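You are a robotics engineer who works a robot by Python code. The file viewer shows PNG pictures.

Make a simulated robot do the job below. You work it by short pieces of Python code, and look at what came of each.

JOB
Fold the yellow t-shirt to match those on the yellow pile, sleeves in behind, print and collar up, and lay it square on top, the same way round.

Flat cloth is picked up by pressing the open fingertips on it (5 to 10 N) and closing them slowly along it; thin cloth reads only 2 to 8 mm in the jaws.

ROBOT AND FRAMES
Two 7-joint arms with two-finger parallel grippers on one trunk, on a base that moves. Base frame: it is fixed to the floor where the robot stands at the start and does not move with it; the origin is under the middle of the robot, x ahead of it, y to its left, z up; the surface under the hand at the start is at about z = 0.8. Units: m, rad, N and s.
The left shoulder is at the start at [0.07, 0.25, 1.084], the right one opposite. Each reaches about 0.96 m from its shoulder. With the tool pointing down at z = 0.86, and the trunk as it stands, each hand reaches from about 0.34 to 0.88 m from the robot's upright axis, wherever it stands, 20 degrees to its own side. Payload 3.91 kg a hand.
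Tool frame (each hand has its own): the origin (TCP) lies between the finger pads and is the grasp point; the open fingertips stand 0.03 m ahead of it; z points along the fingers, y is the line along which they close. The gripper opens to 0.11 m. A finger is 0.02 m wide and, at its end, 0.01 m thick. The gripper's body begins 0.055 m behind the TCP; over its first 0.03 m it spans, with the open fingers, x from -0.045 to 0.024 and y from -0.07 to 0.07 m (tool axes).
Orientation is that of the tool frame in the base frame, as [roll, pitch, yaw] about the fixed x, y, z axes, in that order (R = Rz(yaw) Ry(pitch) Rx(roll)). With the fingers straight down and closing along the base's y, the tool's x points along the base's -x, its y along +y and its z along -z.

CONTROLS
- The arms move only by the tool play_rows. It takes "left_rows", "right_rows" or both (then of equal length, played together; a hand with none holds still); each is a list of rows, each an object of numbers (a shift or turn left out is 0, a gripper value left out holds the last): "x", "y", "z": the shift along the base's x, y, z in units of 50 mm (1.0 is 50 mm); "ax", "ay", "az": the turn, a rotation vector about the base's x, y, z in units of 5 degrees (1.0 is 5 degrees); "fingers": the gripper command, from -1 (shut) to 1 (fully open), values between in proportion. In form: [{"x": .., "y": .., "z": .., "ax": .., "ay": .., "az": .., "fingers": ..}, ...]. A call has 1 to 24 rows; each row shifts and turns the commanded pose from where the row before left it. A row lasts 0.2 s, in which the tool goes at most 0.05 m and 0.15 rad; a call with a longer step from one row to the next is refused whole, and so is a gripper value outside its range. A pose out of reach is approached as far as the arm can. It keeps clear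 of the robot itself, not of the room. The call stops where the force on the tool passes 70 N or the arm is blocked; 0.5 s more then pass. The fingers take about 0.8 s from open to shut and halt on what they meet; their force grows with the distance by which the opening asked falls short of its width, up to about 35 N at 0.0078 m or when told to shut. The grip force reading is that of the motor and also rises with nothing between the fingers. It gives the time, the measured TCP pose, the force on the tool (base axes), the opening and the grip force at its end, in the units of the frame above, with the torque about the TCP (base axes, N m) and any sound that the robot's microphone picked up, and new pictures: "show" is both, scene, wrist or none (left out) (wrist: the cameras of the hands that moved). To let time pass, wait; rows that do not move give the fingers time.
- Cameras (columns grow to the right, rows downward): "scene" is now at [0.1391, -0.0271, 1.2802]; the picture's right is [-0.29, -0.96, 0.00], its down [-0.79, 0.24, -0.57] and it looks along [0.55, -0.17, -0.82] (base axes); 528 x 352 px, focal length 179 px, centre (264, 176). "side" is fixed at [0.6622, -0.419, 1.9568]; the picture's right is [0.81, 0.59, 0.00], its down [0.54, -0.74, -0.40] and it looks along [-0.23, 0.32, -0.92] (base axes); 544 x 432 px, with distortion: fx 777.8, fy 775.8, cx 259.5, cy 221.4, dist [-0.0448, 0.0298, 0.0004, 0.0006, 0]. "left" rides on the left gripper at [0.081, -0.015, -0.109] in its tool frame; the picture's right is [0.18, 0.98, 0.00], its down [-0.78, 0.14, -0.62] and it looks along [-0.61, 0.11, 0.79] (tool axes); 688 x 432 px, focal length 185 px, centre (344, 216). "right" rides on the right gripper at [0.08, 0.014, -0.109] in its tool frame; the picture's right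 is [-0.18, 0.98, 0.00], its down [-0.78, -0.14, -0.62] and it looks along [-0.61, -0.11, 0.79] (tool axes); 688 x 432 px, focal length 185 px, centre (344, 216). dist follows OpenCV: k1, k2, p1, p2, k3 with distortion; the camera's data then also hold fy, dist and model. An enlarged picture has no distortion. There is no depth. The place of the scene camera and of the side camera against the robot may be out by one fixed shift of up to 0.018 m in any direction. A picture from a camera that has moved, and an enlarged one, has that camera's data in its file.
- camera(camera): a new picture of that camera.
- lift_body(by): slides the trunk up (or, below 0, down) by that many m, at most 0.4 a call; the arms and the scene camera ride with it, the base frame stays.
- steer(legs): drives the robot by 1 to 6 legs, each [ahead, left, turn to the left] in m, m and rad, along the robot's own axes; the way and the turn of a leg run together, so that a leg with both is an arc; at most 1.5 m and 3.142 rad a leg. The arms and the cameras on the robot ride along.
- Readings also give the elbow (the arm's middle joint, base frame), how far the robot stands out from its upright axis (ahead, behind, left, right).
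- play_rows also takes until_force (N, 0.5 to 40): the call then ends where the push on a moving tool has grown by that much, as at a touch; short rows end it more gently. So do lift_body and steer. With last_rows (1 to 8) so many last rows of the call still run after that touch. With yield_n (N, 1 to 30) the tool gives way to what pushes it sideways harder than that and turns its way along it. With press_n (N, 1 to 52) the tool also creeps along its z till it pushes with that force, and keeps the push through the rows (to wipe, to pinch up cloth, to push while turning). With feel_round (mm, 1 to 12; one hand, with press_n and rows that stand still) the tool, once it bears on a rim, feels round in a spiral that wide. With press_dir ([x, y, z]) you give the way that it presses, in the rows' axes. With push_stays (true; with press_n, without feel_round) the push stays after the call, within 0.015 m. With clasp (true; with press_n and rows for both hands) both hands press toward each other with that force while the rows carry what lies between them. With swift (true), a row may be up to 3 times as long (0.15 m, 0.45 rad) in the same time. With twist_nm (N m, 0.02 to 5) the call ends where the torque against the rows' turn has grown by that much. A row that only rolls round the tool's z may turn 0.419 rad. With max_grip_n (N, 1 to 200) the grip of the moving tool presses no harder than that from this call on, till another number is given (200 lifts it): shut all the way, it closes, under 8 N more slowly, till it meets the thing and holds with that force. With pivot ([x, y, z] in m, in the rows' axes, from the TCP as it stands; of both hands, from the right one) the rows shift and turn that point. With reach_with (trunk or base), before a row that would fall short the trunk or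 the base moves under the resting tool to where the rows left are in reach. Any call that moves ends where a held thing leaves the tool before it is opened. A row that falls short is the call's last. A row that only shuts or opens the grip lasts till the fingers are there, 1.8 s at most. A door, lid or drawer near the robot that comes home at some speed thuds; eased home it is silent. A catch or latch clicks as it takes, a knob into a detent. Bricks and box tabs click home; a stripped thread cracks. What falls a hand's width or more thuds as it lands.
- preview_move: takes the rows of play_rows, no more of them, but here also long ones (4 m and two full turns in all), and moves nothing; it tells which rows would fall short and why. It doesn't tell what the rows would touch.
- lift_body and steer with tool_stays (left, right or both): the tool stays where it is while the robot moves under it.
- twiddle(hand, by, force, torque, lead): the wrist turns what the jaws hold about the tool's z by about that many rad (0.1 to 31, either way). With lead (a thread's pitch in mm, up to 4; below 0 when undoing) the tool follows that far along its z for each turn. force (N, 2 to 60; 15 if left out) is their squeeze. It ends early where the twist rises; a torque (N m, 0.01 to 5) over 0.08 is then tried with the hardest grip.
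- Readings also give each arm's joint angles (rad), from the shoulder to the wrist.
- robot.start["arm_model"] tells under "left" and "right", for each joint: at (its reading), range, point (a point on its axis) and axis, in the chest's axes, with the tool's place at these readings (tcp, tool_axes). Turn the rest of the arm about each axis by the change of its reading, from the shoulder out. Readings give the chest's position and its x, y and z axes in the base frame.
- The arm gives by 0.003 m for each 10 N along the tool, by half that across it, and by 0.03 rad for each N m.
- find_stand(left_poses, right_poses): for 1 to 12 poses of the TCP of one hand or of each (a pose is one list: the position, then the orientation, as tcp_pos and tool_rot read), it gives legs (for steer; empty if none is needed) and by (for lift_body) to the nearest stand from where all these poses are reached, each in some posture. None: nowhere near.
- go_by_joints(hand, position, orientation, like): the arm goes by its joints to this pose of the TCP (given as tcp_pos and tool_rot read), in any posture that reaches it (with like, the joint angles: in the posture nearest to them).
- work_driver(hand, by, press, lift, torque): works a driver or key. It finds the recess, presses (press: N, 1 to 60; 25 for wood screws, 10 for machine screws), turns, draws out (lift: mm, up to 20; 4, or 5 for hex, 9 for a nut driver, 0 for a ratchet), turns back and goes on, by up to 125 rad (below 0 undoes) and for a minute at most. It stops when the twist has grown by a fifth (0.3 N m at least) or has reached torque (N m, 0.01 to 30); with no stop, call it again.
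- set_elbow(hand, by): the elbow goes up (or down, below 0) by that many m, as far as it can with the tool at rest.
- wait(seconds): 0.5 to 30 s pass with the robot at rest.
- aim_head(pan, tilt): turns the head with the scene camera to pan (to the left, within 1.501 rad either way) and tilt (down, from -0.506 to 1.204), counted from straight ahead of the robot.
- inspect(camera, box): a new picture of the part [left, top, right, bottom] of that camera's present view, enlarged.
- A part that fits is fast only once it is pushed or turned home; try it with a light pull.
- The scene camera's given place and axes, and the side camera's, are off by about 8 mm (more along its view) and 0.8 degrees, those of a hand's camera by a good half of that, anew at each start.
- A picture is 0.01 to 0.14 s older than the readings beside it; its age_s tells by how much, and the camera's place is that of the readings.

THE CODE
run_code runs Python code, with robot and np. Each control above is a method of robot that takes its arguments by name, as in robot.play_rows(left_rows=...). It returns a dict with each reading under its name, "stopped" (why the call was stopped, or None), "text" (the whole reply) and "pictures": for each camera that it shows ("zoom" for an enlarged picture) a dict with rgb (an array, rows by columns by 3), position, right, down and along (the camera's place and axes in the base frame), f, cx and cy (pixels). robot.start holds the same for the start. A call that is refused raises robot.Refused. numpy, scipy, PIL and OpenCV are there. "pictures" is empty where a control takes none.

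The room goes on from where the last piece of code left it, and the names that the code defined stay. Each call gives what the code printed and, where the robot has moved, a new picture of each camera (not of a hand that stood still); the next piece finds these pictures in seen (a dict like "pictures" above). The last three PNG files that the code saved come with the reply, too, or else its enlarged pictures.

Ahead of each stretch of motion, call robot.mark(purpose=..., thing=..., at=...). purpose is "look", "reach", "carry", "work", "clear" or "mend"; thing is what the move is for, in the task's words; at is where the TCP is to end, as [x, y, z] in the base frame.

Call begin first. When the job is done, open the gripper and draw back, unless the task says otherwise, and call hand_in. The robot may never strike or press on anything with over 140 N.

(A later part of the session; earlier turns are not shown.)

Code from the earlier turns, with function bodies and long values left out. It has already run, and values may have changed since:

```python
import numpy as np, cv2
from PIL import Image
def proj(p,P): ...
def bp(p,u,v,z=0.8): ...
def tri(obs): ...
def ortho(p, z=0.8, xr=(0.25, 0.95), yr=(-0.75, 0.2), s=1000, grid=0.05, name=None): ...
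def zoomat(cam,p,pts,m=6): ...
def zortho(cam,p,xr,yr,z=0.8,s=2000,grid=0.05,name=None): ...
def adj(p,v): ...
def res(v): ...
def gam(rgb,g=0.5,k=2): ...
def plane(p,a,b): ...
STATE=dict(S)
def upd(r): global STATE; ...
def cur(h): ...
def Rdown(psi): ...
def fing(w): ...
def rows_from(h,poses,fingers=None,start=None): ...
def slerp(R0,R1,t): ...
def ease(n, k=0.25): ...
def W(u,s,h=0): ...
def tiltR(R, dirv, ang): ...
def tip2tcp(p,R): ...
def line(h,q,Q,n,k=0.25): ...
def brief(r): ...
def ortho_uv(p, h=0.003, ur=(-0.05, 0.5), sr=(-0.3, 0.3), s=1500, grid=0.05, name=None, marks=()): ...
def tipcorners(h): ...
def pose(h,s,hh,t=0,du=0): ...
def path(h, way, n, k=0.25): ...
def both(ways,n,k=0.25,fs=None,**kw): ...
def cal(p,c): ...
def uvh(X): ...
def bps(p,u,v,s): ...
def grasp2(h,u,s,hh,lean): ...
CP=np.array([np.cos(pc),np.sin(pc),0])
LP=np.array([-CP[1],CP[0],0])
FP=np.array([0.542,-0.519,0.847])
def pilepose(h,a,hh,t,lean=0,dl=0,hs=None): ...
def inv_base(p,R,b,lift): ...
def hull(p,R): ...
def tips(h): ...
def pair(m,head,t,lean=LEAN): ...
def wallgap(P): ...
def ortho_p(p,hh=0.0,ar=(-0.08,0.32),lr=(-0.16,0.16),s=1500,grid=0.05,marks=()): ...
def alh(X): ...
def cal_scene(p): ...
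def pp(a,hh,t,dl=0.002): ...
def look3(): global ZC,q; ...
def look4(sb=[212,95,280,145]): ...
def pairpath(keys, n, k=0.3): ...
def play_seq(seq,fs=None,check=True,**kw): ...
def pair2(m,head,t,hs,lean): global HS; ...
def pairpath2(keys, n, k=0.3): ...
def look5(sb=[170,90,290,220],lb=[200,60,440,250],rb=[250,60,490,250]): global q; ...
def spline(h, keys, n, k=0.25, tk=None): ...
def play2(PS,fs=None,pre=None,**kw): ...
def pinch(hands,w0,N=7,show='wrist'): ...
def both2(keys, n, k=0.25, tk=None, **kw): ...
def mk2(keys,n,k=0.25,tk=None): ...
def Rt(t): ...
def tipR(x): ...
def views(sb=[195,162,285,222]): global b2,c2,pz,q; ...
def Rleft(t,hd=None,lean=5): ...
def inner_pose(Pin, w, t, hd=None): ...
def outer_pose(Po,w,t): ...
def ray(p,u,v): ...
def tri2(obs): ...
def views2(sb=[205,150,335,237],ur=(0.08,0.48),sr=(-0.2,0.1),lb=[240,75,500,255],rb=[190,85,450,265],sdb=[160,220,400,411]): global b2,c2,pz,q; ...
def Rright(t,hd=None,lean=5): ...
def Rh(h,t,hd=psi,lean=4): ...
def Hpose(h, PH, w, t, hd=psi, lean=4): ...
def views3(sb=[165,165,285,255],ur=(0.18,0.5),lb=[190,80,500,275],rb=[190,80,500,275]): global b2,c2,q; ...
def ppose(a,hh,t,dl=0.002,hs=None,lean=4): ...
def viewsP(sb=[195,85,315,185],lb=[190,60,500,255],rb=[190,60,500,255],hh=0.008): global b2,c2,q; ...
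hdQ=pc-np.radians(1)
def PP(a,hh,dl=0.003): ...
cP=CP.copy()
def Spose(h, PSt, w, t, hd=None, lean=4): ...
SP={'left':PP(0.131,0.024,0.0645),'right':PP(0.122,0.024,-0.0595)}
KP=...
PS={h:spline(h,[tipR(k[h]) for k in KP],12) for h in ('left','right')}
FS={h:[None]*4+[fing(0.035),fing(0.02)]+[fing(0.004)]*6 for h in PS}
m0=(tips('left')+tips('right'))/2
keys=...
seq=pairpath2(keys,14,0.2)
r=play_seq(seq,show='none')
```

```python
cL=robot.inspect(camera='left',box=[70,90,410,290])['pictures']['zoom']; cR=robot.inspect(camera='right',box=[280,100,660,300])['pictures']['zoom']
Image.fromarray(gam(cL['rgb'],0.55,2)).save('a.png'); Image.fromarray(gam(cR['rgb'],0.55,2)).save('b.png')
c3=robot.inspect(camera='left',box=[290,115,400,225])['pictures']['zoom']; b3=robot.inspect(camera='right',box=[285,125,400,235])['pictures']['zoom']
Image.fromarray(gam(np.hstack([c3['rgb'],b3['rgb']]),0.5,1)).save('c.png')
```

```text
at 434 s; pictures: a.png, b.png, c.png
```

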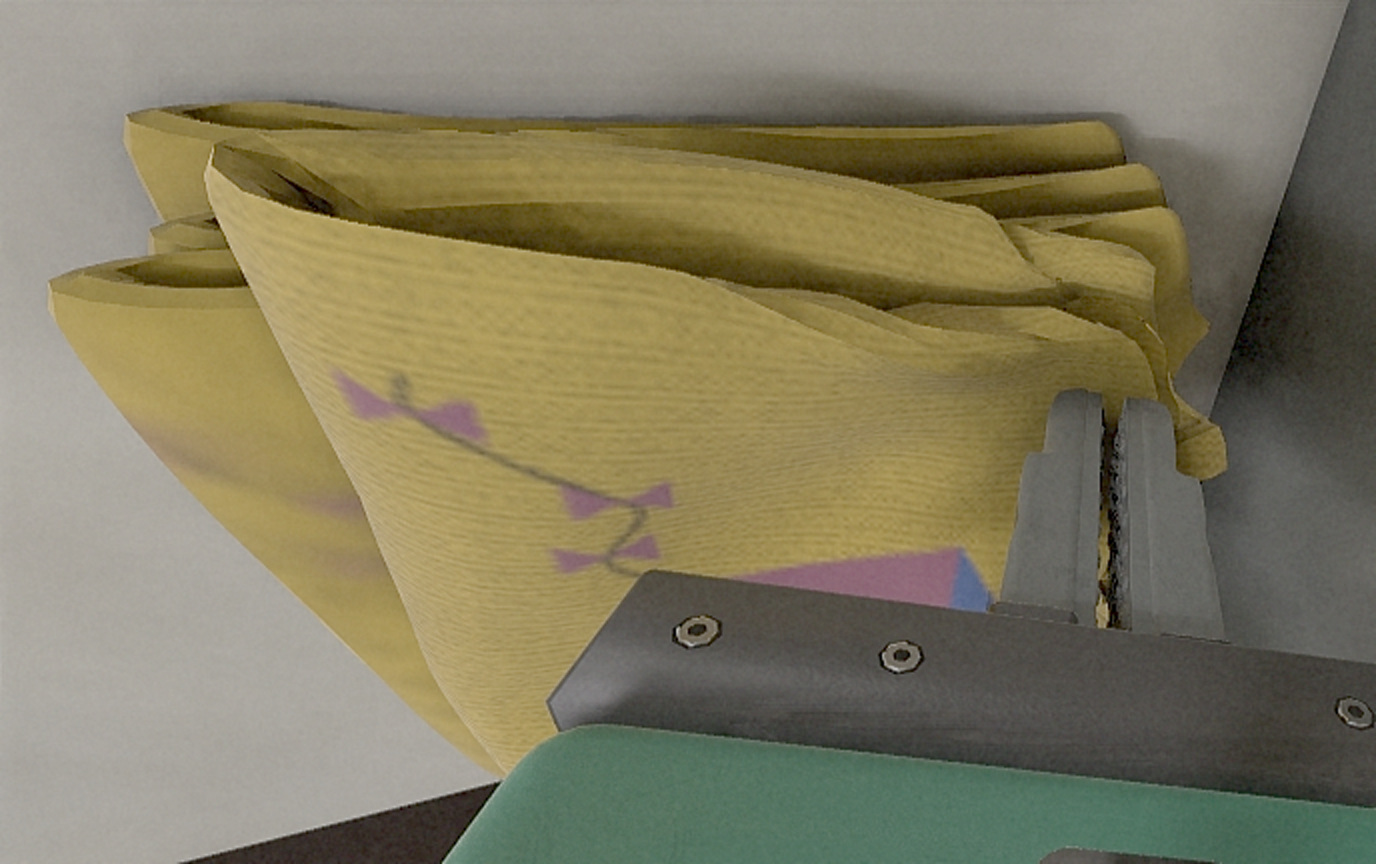

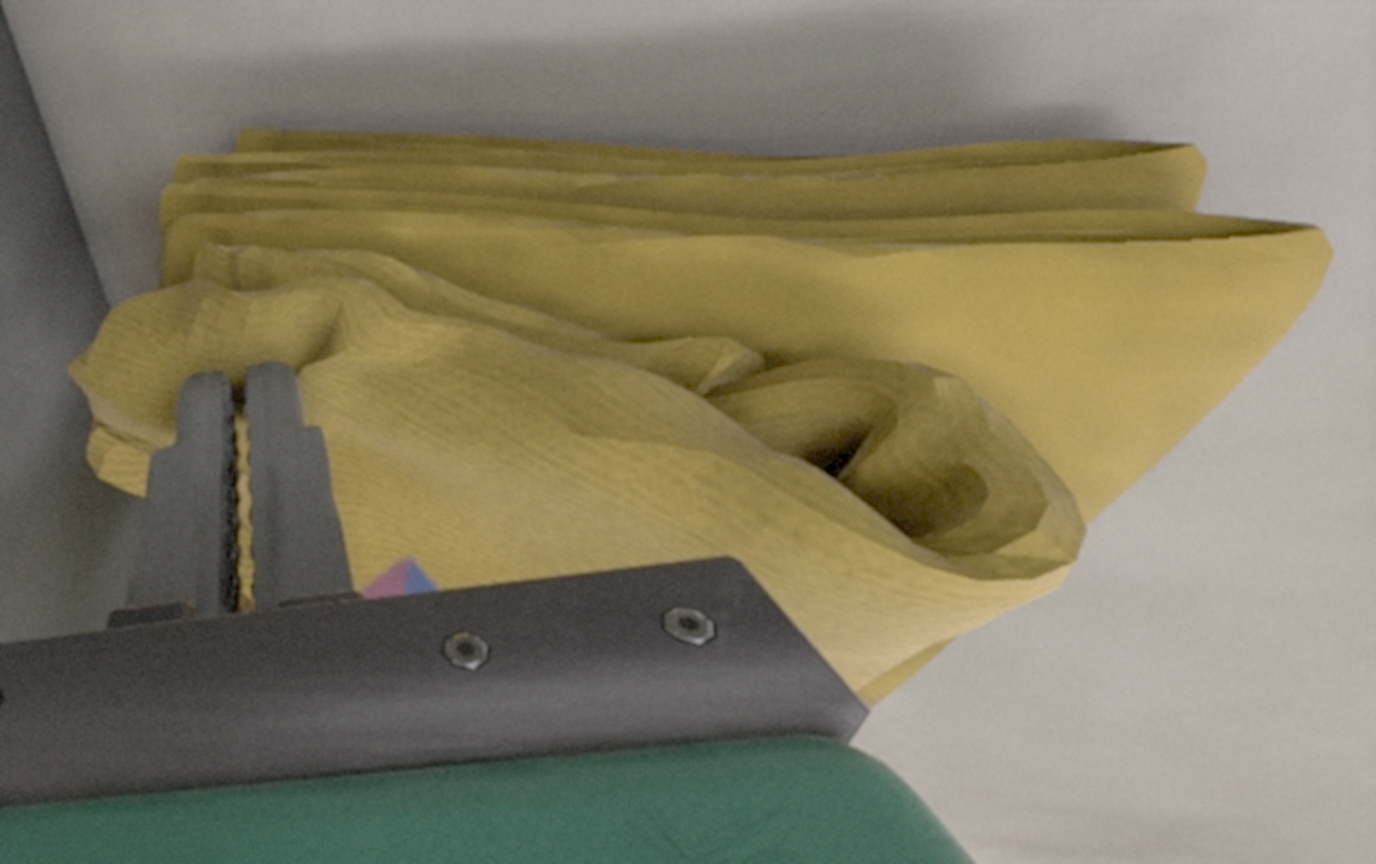

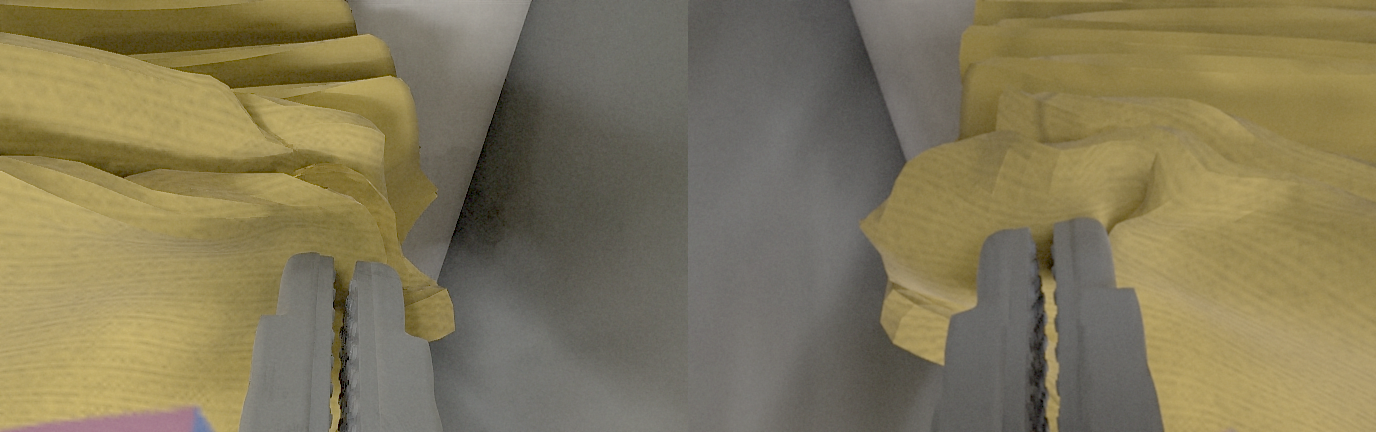

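```python
m0=(tips('left')+tips('right'))/2
robot.mark(purpose='mend',thing='upper half of the yellow t-shirt on the pile: draw it back to the front edge',at=[float(x) for x in PP(0.03,0.06)])
keys=[(m0,hdQ,25,0.056,9),(PP(0.163,0.068,0.003),hdQ,25,0.056,9),(PP(0.125,0.083,0.006),hdQ,22,0.058,8),(PP(0.098,0.066,0.009),hdQ,20,0.060,6),(PP(0.095,0.036,0.009),hdQ,20,0.060,6)]
seq=pairpath2(keys,12,0.25)
r=play_seq(seq,show='none')
if r: viewsP(sb=[210,100,290,165],lb=[200,90,480,266],rb=[210,90,490,266],hh=0.035)
```

```text
stopped None t 436.6
left [0.6336, -0.4541, 0.9112] [2.787, 0.099, 1.441] F [-0.2, 0.6, -0.6] w 0.0036 0.0 q [1.524, 0.002, -1.864, 1.168, 1.26, -1.201, 0.133] elb [0.5891, -0.0691, 1.196]
right [0.621, -0.5791, 0.9114] [-2.789, 0.096, -1.635] F [0.5, 0.7, 0.9] w 0.0036 0.0 q [1.393, 0.593, -1.611, 1.286, -1.674, 1.028, 1.829] elb [0.1891, -0.6331, 1.1592]
chest [0.0721, -0.0365, 1.2206] [0.0698, -0.0348, -0.526]
left [0.0965 0.0686 0.0362] [-0.2, 0.6, -0.6] [-0.1, -0.03, 0.0] 0.0036
right [ 0.0938 -0.0509  0.0364] [0.5, 0.7, 0.9] [-0.07, 0.09, -0.03] 0.0036
at 437 s; pictures: scene, right, left, side, b.png, c.png, a.png
```

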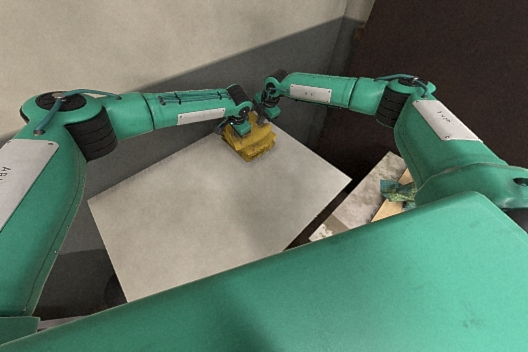

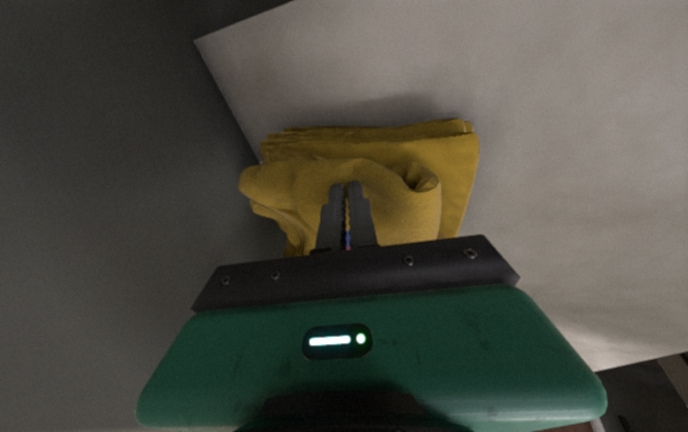

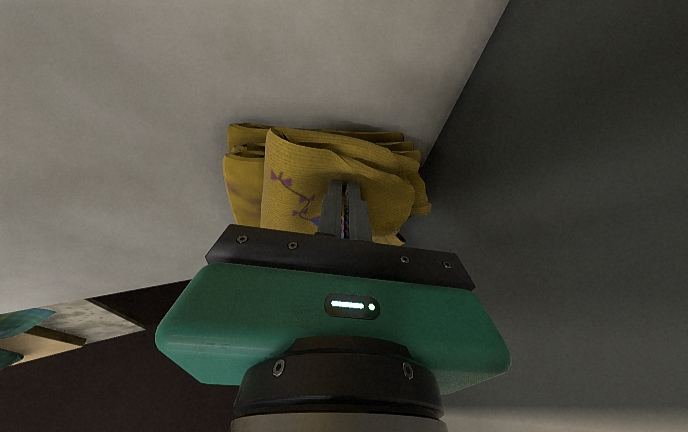

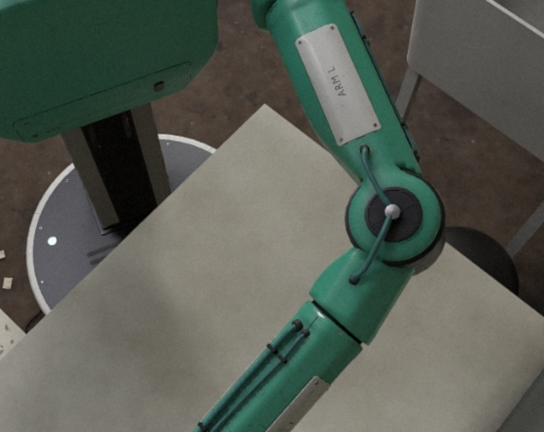

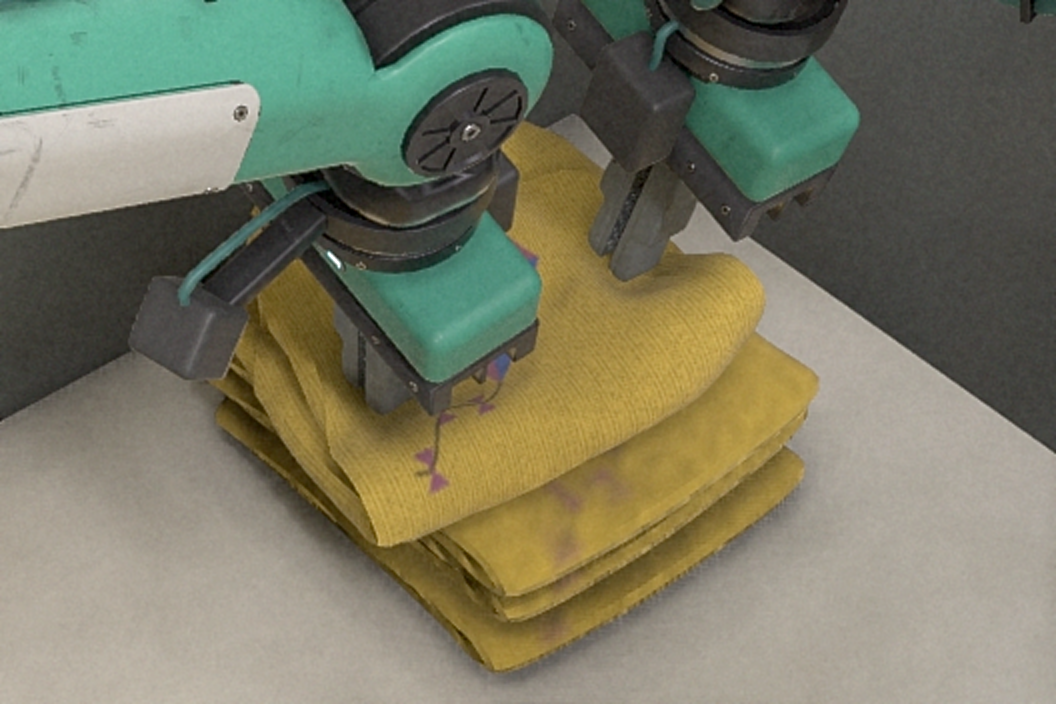

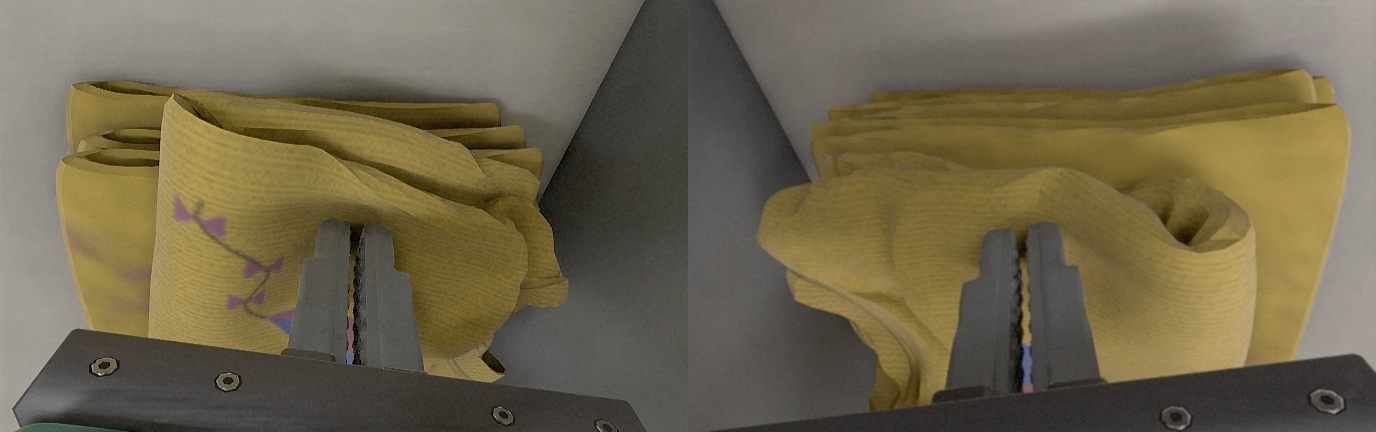

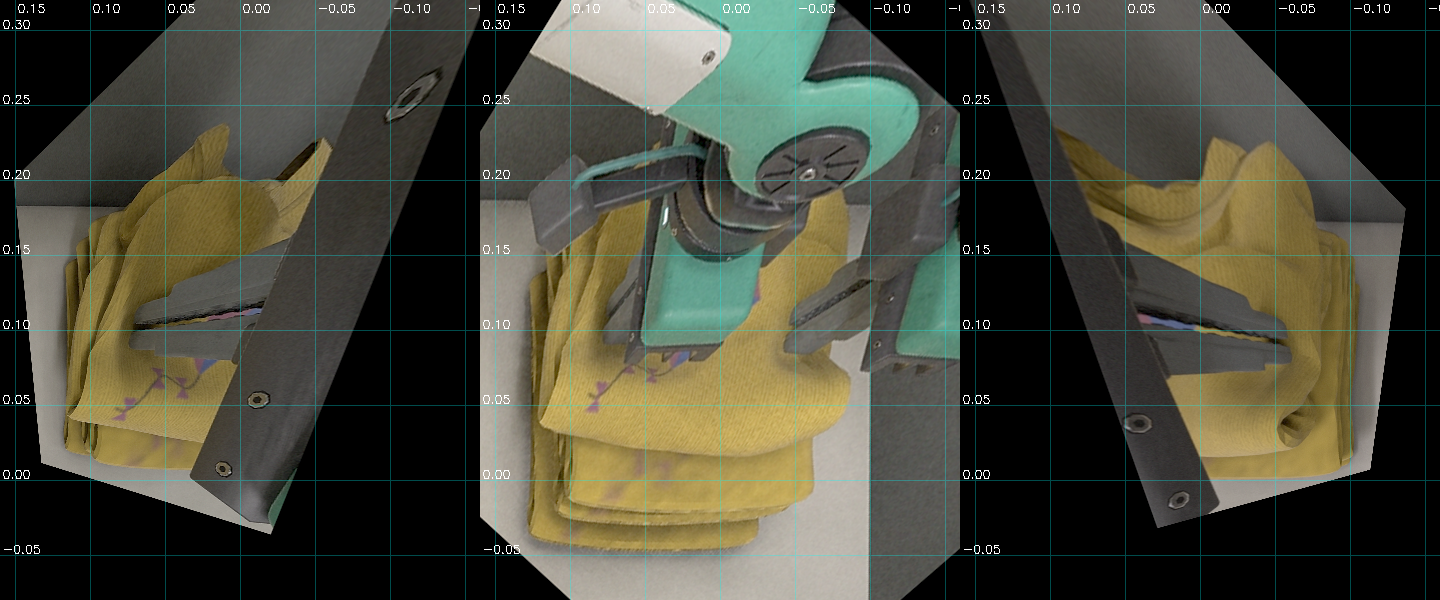

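```python
m0=(tips('left')+tips('right'))/2
keys=[(m0,hdQ,20,0.060,6),(PP(0.085,0.033,0.007),hdQ,20,0.060,6),(PP(0.055,0.032,-0.001),hdQ,20,0.061,6)]
seq=pairpath2(keys,8,0.25)
r=play_seq(seq,show='none')
if r: viewsP(sb=[210,100,290,165],lb=[220,90,500,266],rb=[190,90,470,266],hh=0.035)
```

```text
stopped None t 440.4
left [0.5929, -0.4595, 0.9075] [2.796, 0.094, 1.442] F [0.4, 0.7, 0.1] w 0.0034 0.0 q [1.517, -0.03, -1.861, 1.222, 1.241, -1.237, 0.215] elb [0.5819, -0.0801, 1.1929]
right [0.58, -0.5872, 0.9068] [-2.789, 0.098, -1.628] F [0.8, 0.9, 0.9] w 0.0034 0.2 q [1.381, 0.7, -1.616, 1.415, -1.696, 1.016, 1.85] elb [0.1501, -0.6508, 1.1589]
chest [0.0718, -0.0366, 1.2206] [0.0698, -0.0348, -0.526]
left [0.0561 0.0602 0.0324] [0.4, 0.7, 0.1] [-0.09, -0.02, 0.0] 0.0034
right [ 0.0535 -0.062   0.0318] [0.8, 0.9, 0.9] [-0.08, 0.04, -0.05] 0.0034
at 441 s; pictures: scene, right, left, side, b.png, c.png, a.png
```

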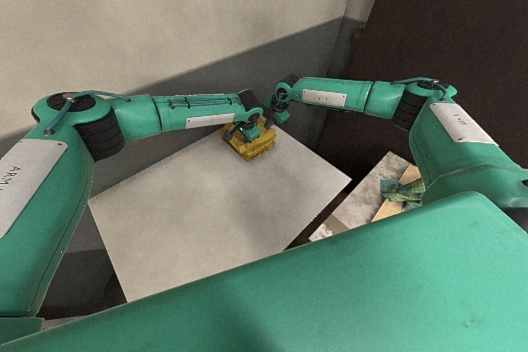

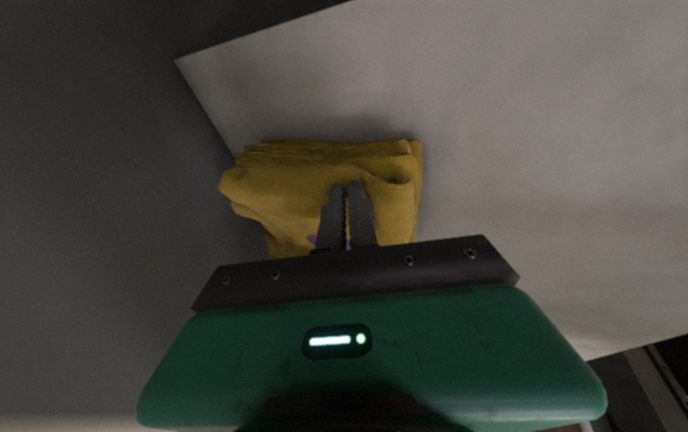

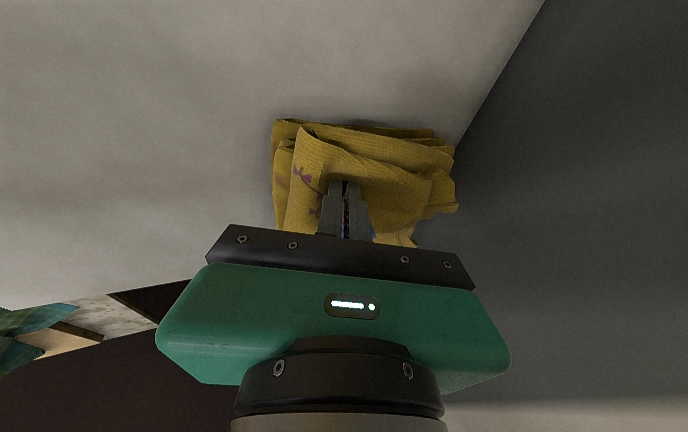

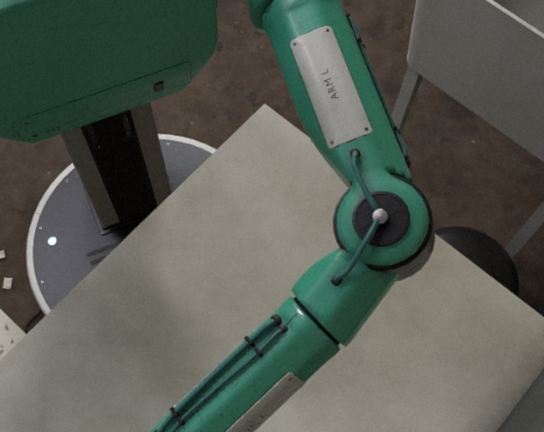

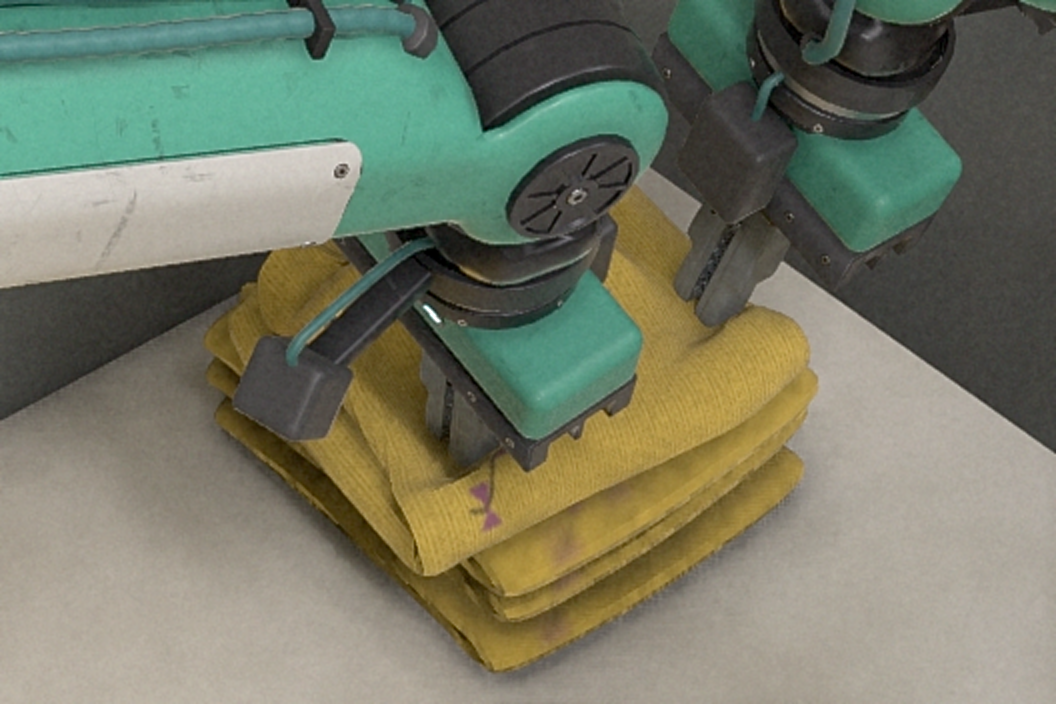

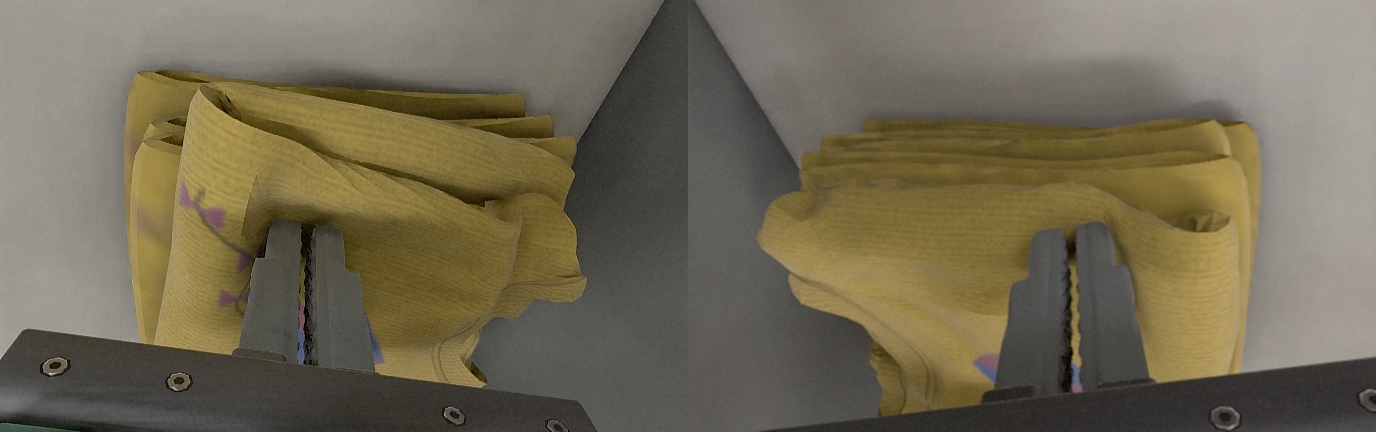

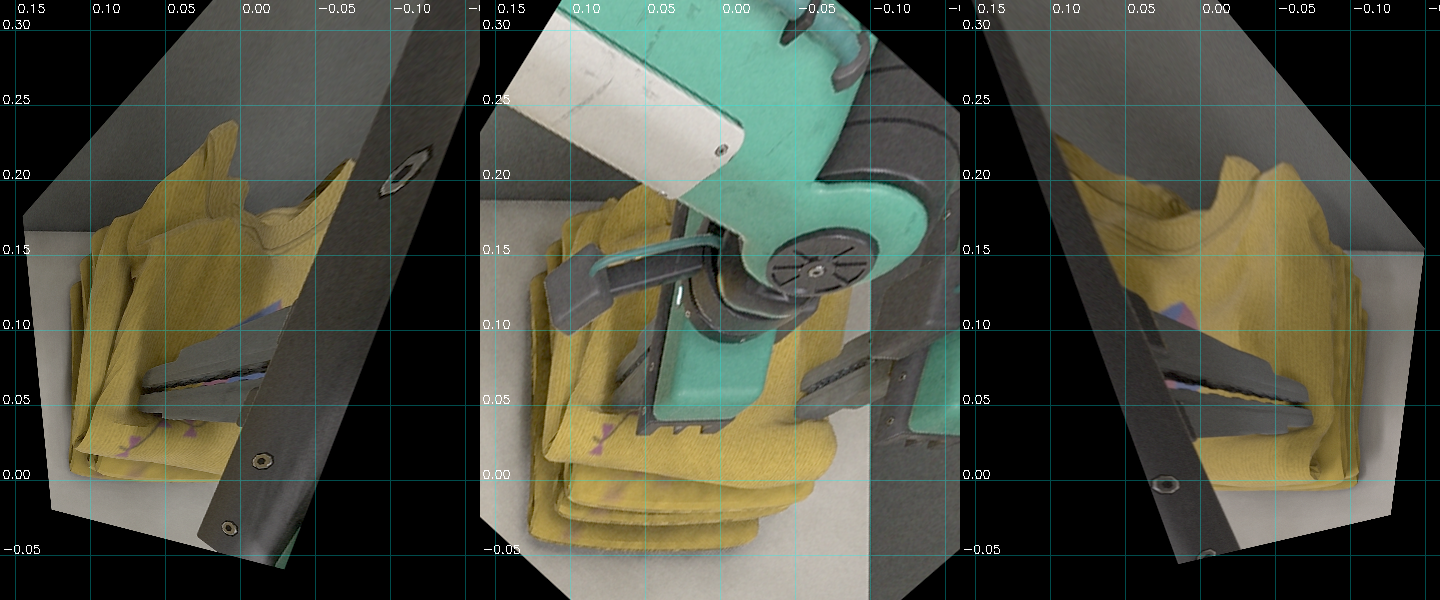

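```python
PS={}
for h,da,dl,hh in (('left',-0.020,-0.011,0.023),('right',-0.011,-0.010,0.025)):
    T=tips(h); R_=cur(h)[1]; T1=T.copy(); T1[2]=FP[2]+hh
    PS[h]=spline(h,[(T1+0.15*(da*CP+dl*LP),R_),(T1+da*CP+dl*LP,R_)],7)
r=play2(PS,show='none')
if r: viewsP(sb=[210,100,290,165],lb=[230,90,510,266],rb=[180,90,460,266],hh=0.025)
```

```text
min gap 0.04
wall gap 0.159
stopped None t 444.8
left [0.5736, -0.4685, 0.9007] [2.789, 0.092, 1.441] F [4.0, 2.3, 7.3] w 0.0027 0.1 q [1.506, -0.072, -1.876, 1.21, 1.23, -1.239, 0.251] elb [0.5721, -0.093, 1.1909]
right [0.5694, -0.5959, 0.9011] [-2.787, 0.1, -1.629] F [1.6, 1.3, 2.6] w 0.0034 0.0 q [1.365, 0.726, -1.614, 1.424, -1.695, 1.002, 1.829] elb [0.1401, -0.654, 1.1579]
chest [0.0713, -0.0357, 1.2219] [0.0698, -0.0348, -0.526]
left [0.0378 0.0497 0.0257] [4.0, 2.3, 7.3] [0.0, -0.12, 0.0] 0.0027
right [ 0.0437 -0.0715  0.0261] [1.6, 1.3, 2.6] [-0.03, 0.01, -0.05] 0.0034
at 445 s; pictures: scene, right, left, side, b.png, c.png, a.png
```

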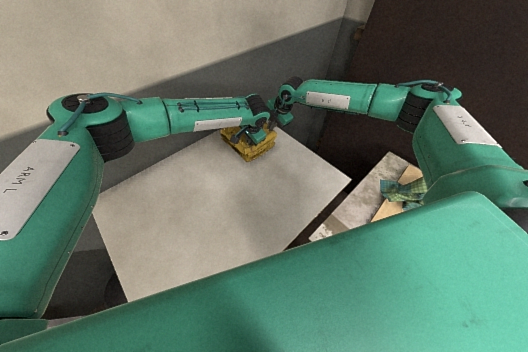

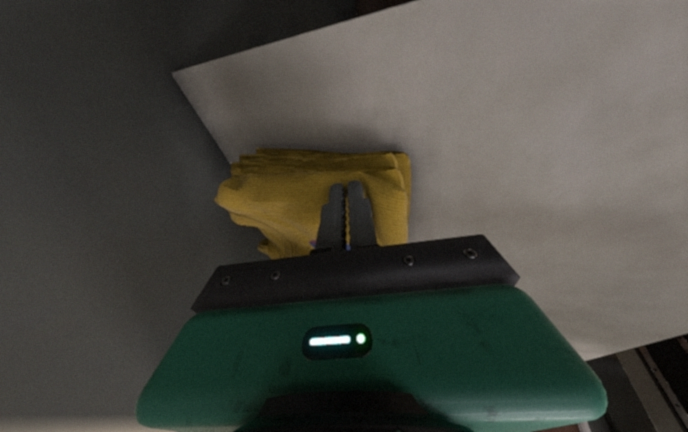

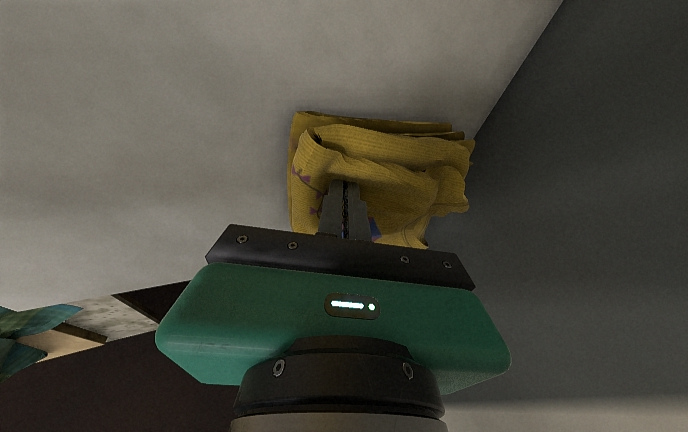

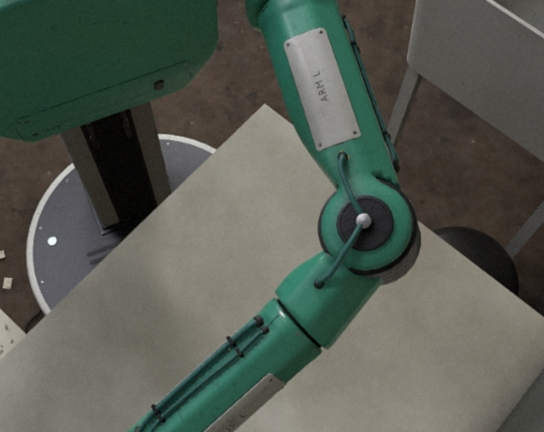

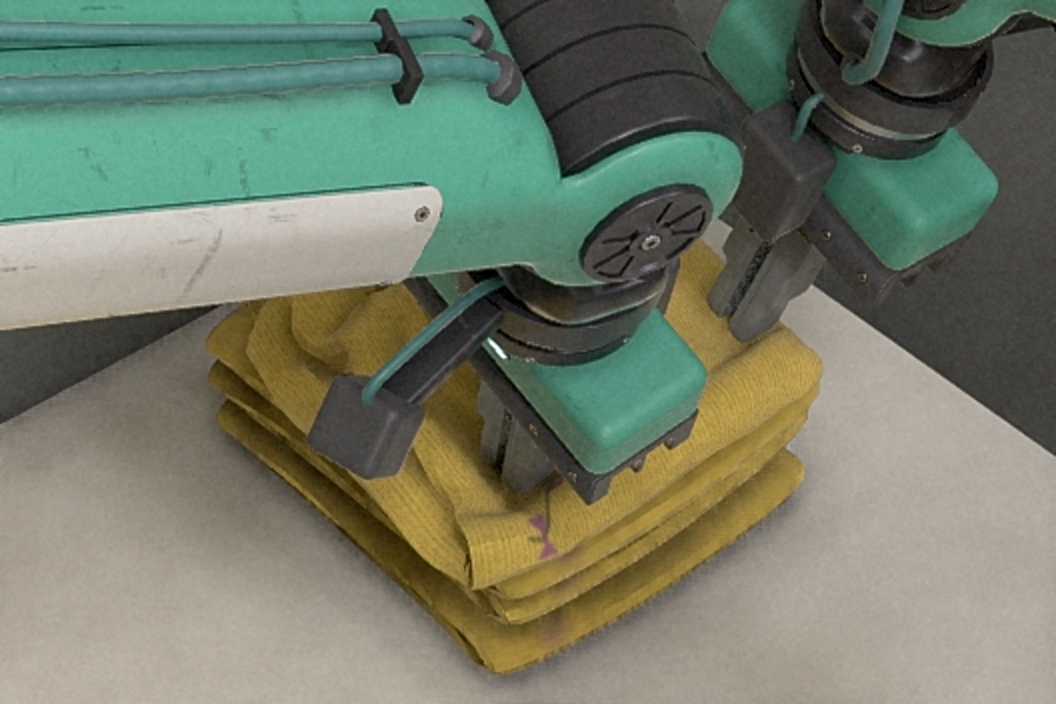

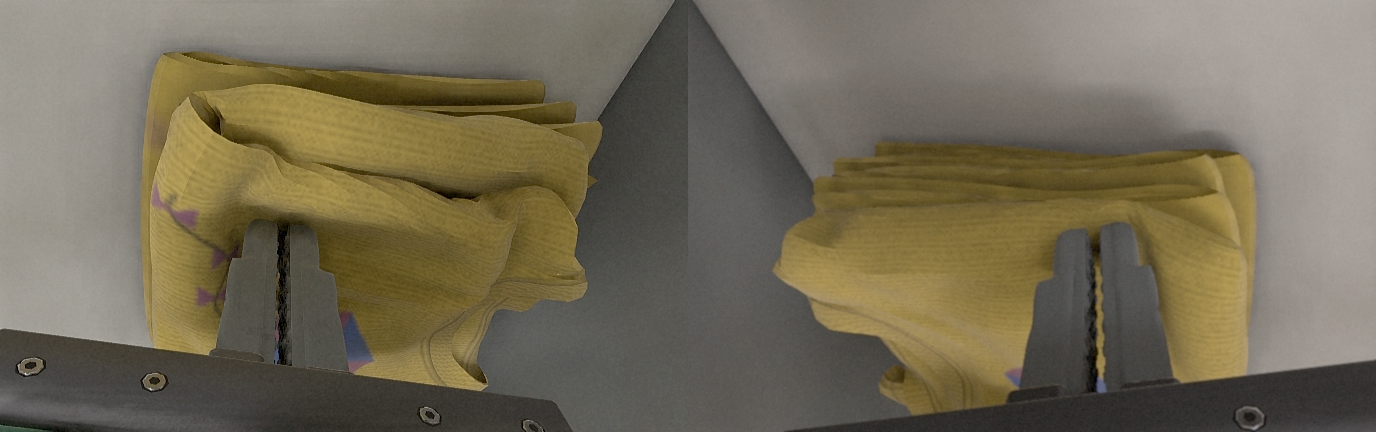

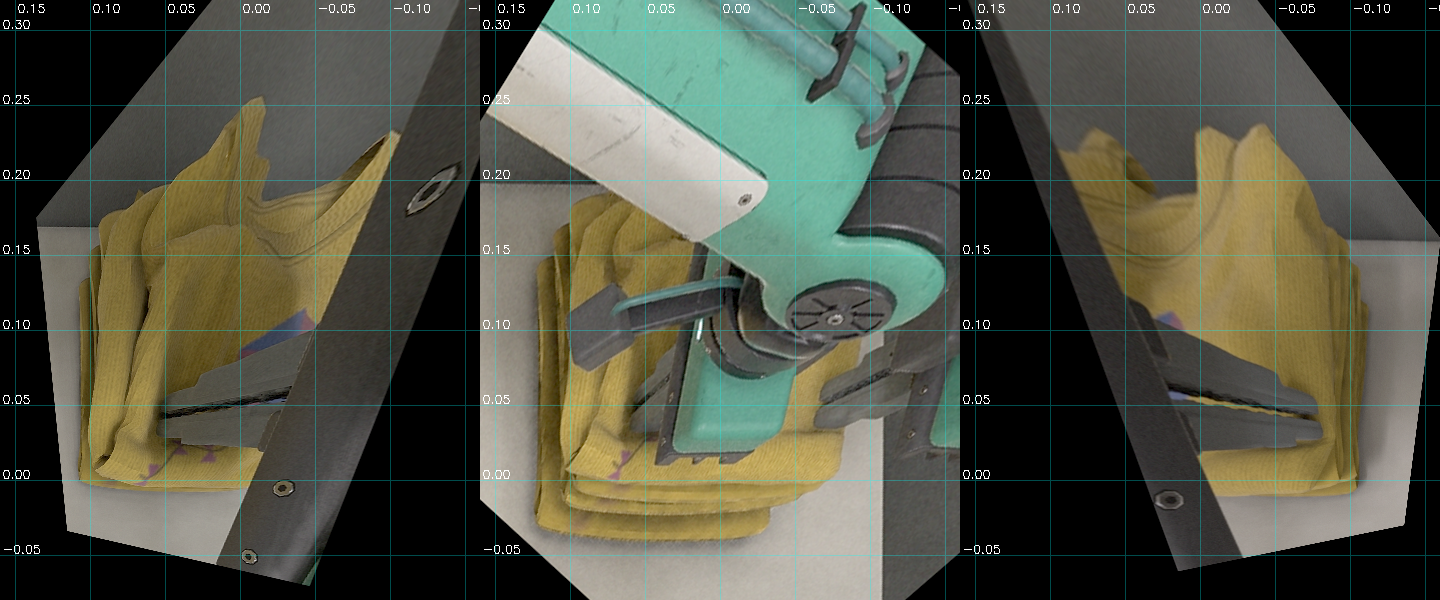

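```python
print(hdQ, FP, CP, LP)
for h in ['left','right']:
    print(h, cur(h), tips(h))
```

```text
-0.09599310885968812 [ 0.542 -0.519  0.847] [ 0.99691733 -0.0784591   0.        ] [0.0784591  0.99691733 0.        ]
left (array([ 0.5736, -0.4685,  0.9007]), array([[ 0.12888481,  0.93469264,  0.33126784],
       [ 0.98739483, -0.0900107 , -0.13019031],
       [-0.09187027,  0.34387171, -0.93451169]])) [ 0.58353804 -0.47240571  0.87266465]
right (array([ 0.5694, -0.5959,  0.9011]), array([[-0.0578802 , -0.93418362,  0.35206654],
       [-0.99331927,  0.0891562 ,  0.07326665],
       [-0.09983342, -0.34547379, -0.93310297]])) [ 0.579962   -0.593702    0.87310691]
at 445 s; pictures: none, as the robot has not moved
```

```python
viewsP(sb=[210,100,290,165],hh=0.035)
print(STATE['chest position'], STATE['robot x, y, heading'])
```

```text
left [0.0378 0.0497 0.0257] [4.0, 2.3, 7.3] [0.0, -0.12, 0.0] 0.0027
right [ 0.0437 -0.0715  0.0261] [1.6, 1.3, 2.6] [-0.03, 0.01, -0.05] 0.0034
[0.0713, -0.0357, 1.2219] [0.0698, -0.0348, -0.526]
at 445 s; pictures: b.png, c.png, a.png
```

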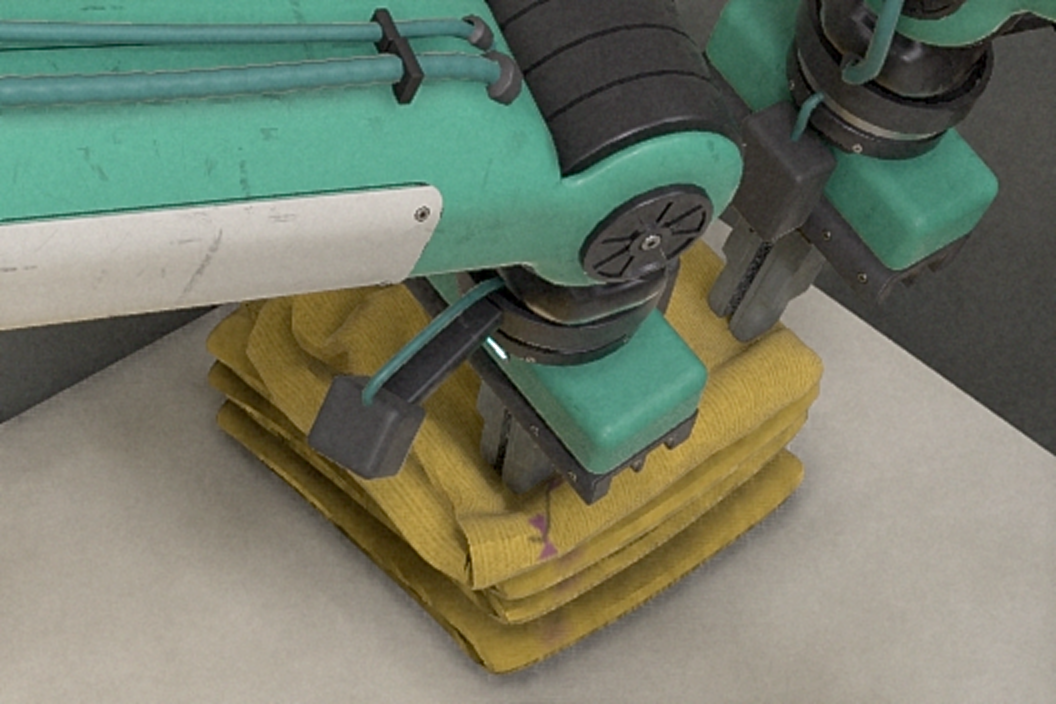

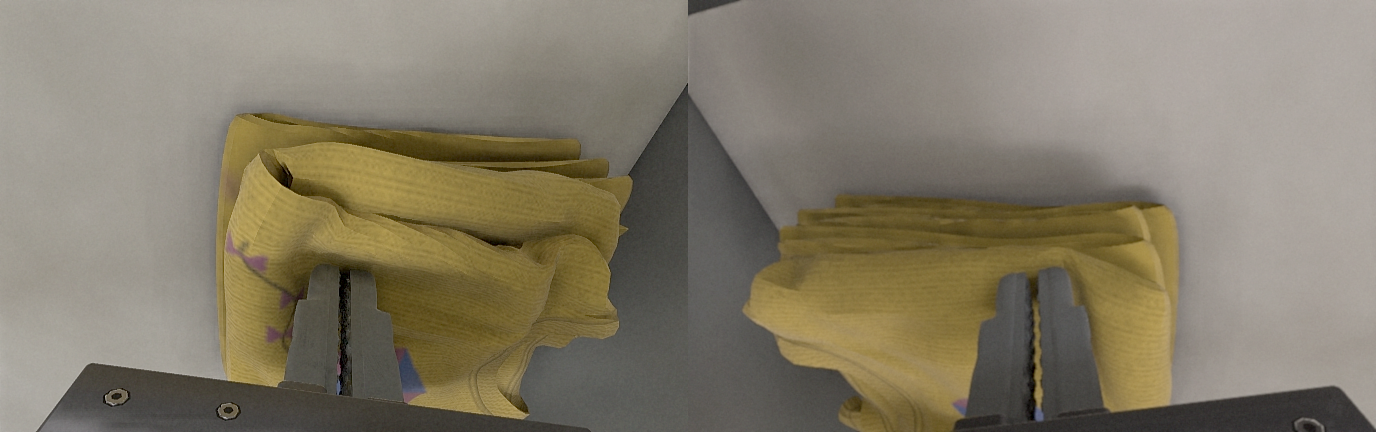

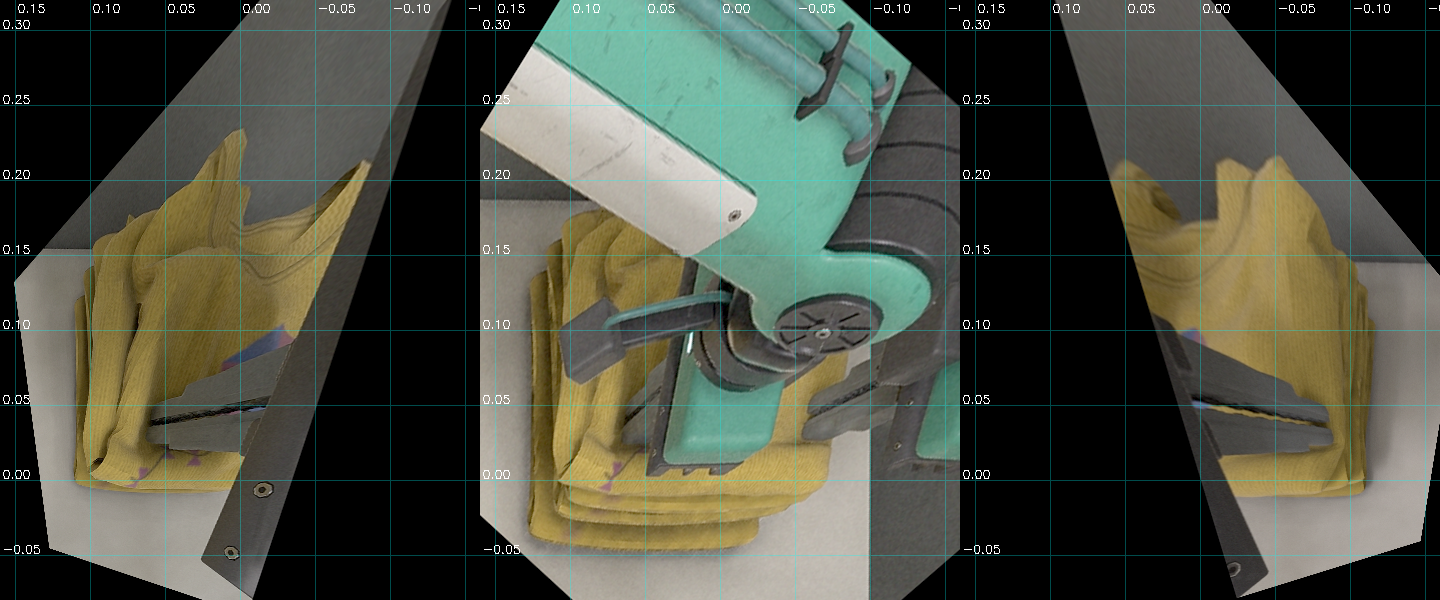

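```python
PS={}
for h in ('left','right'):
    p,R=cur(h); t=tips(h)
    PS[h]=spline(h,[(t+[0,0,0.075],R)],6)
robot.mark(purpose='clear',thing='yellow t-shirt on the pile',at=list(map(float,PS['left'][-1][0])))
r=play2(PS,show='none')
viewsP(sb=[210,100,290,165],lb=[220,90,480,260],rb=[220,90,480,260],hh=0.04)
```

```text
min gap 0.041
wall gap 0.171
stopped None t 447.1
left [0.5721, -0.4692, 0.9727] [2.796, 0.093, 1.441] F [0.1, 0.6, -0.5] w 0.0036 0.0 q [1.609, -0.045, -1.812, 1.271, 1.311, -1.319, 0.232] elb [0.5791, -0.085, 1.232]
right [0.5692, -0.5959, 0.9758] [-2.789, 0.098, -1.629] F [0.2, 0.8, 0.4] w 0.0036 0.1 q [1.468, 0.752, -1.58, 1.482, -1.644, 1.119, 1.848] elb [0.1339, -0.6599, 1.19]
chest [0.0714, -0.0368, 1.2212] [0.0698, -0.0348, -0.526]
left [0.0361 0.0489 0.0976] [0.1, 0.6, -0.5] [-0.1, 0.0, -0.01] 0.0036
right [ 0.0435 -0.0716  0.1008] [0.2, 0.8, 0.4] [-0.09, 0.04, -0.05] 0.0036
at 447 s; pictures: scene, right, left, side, b.png, c.png, a.png
```

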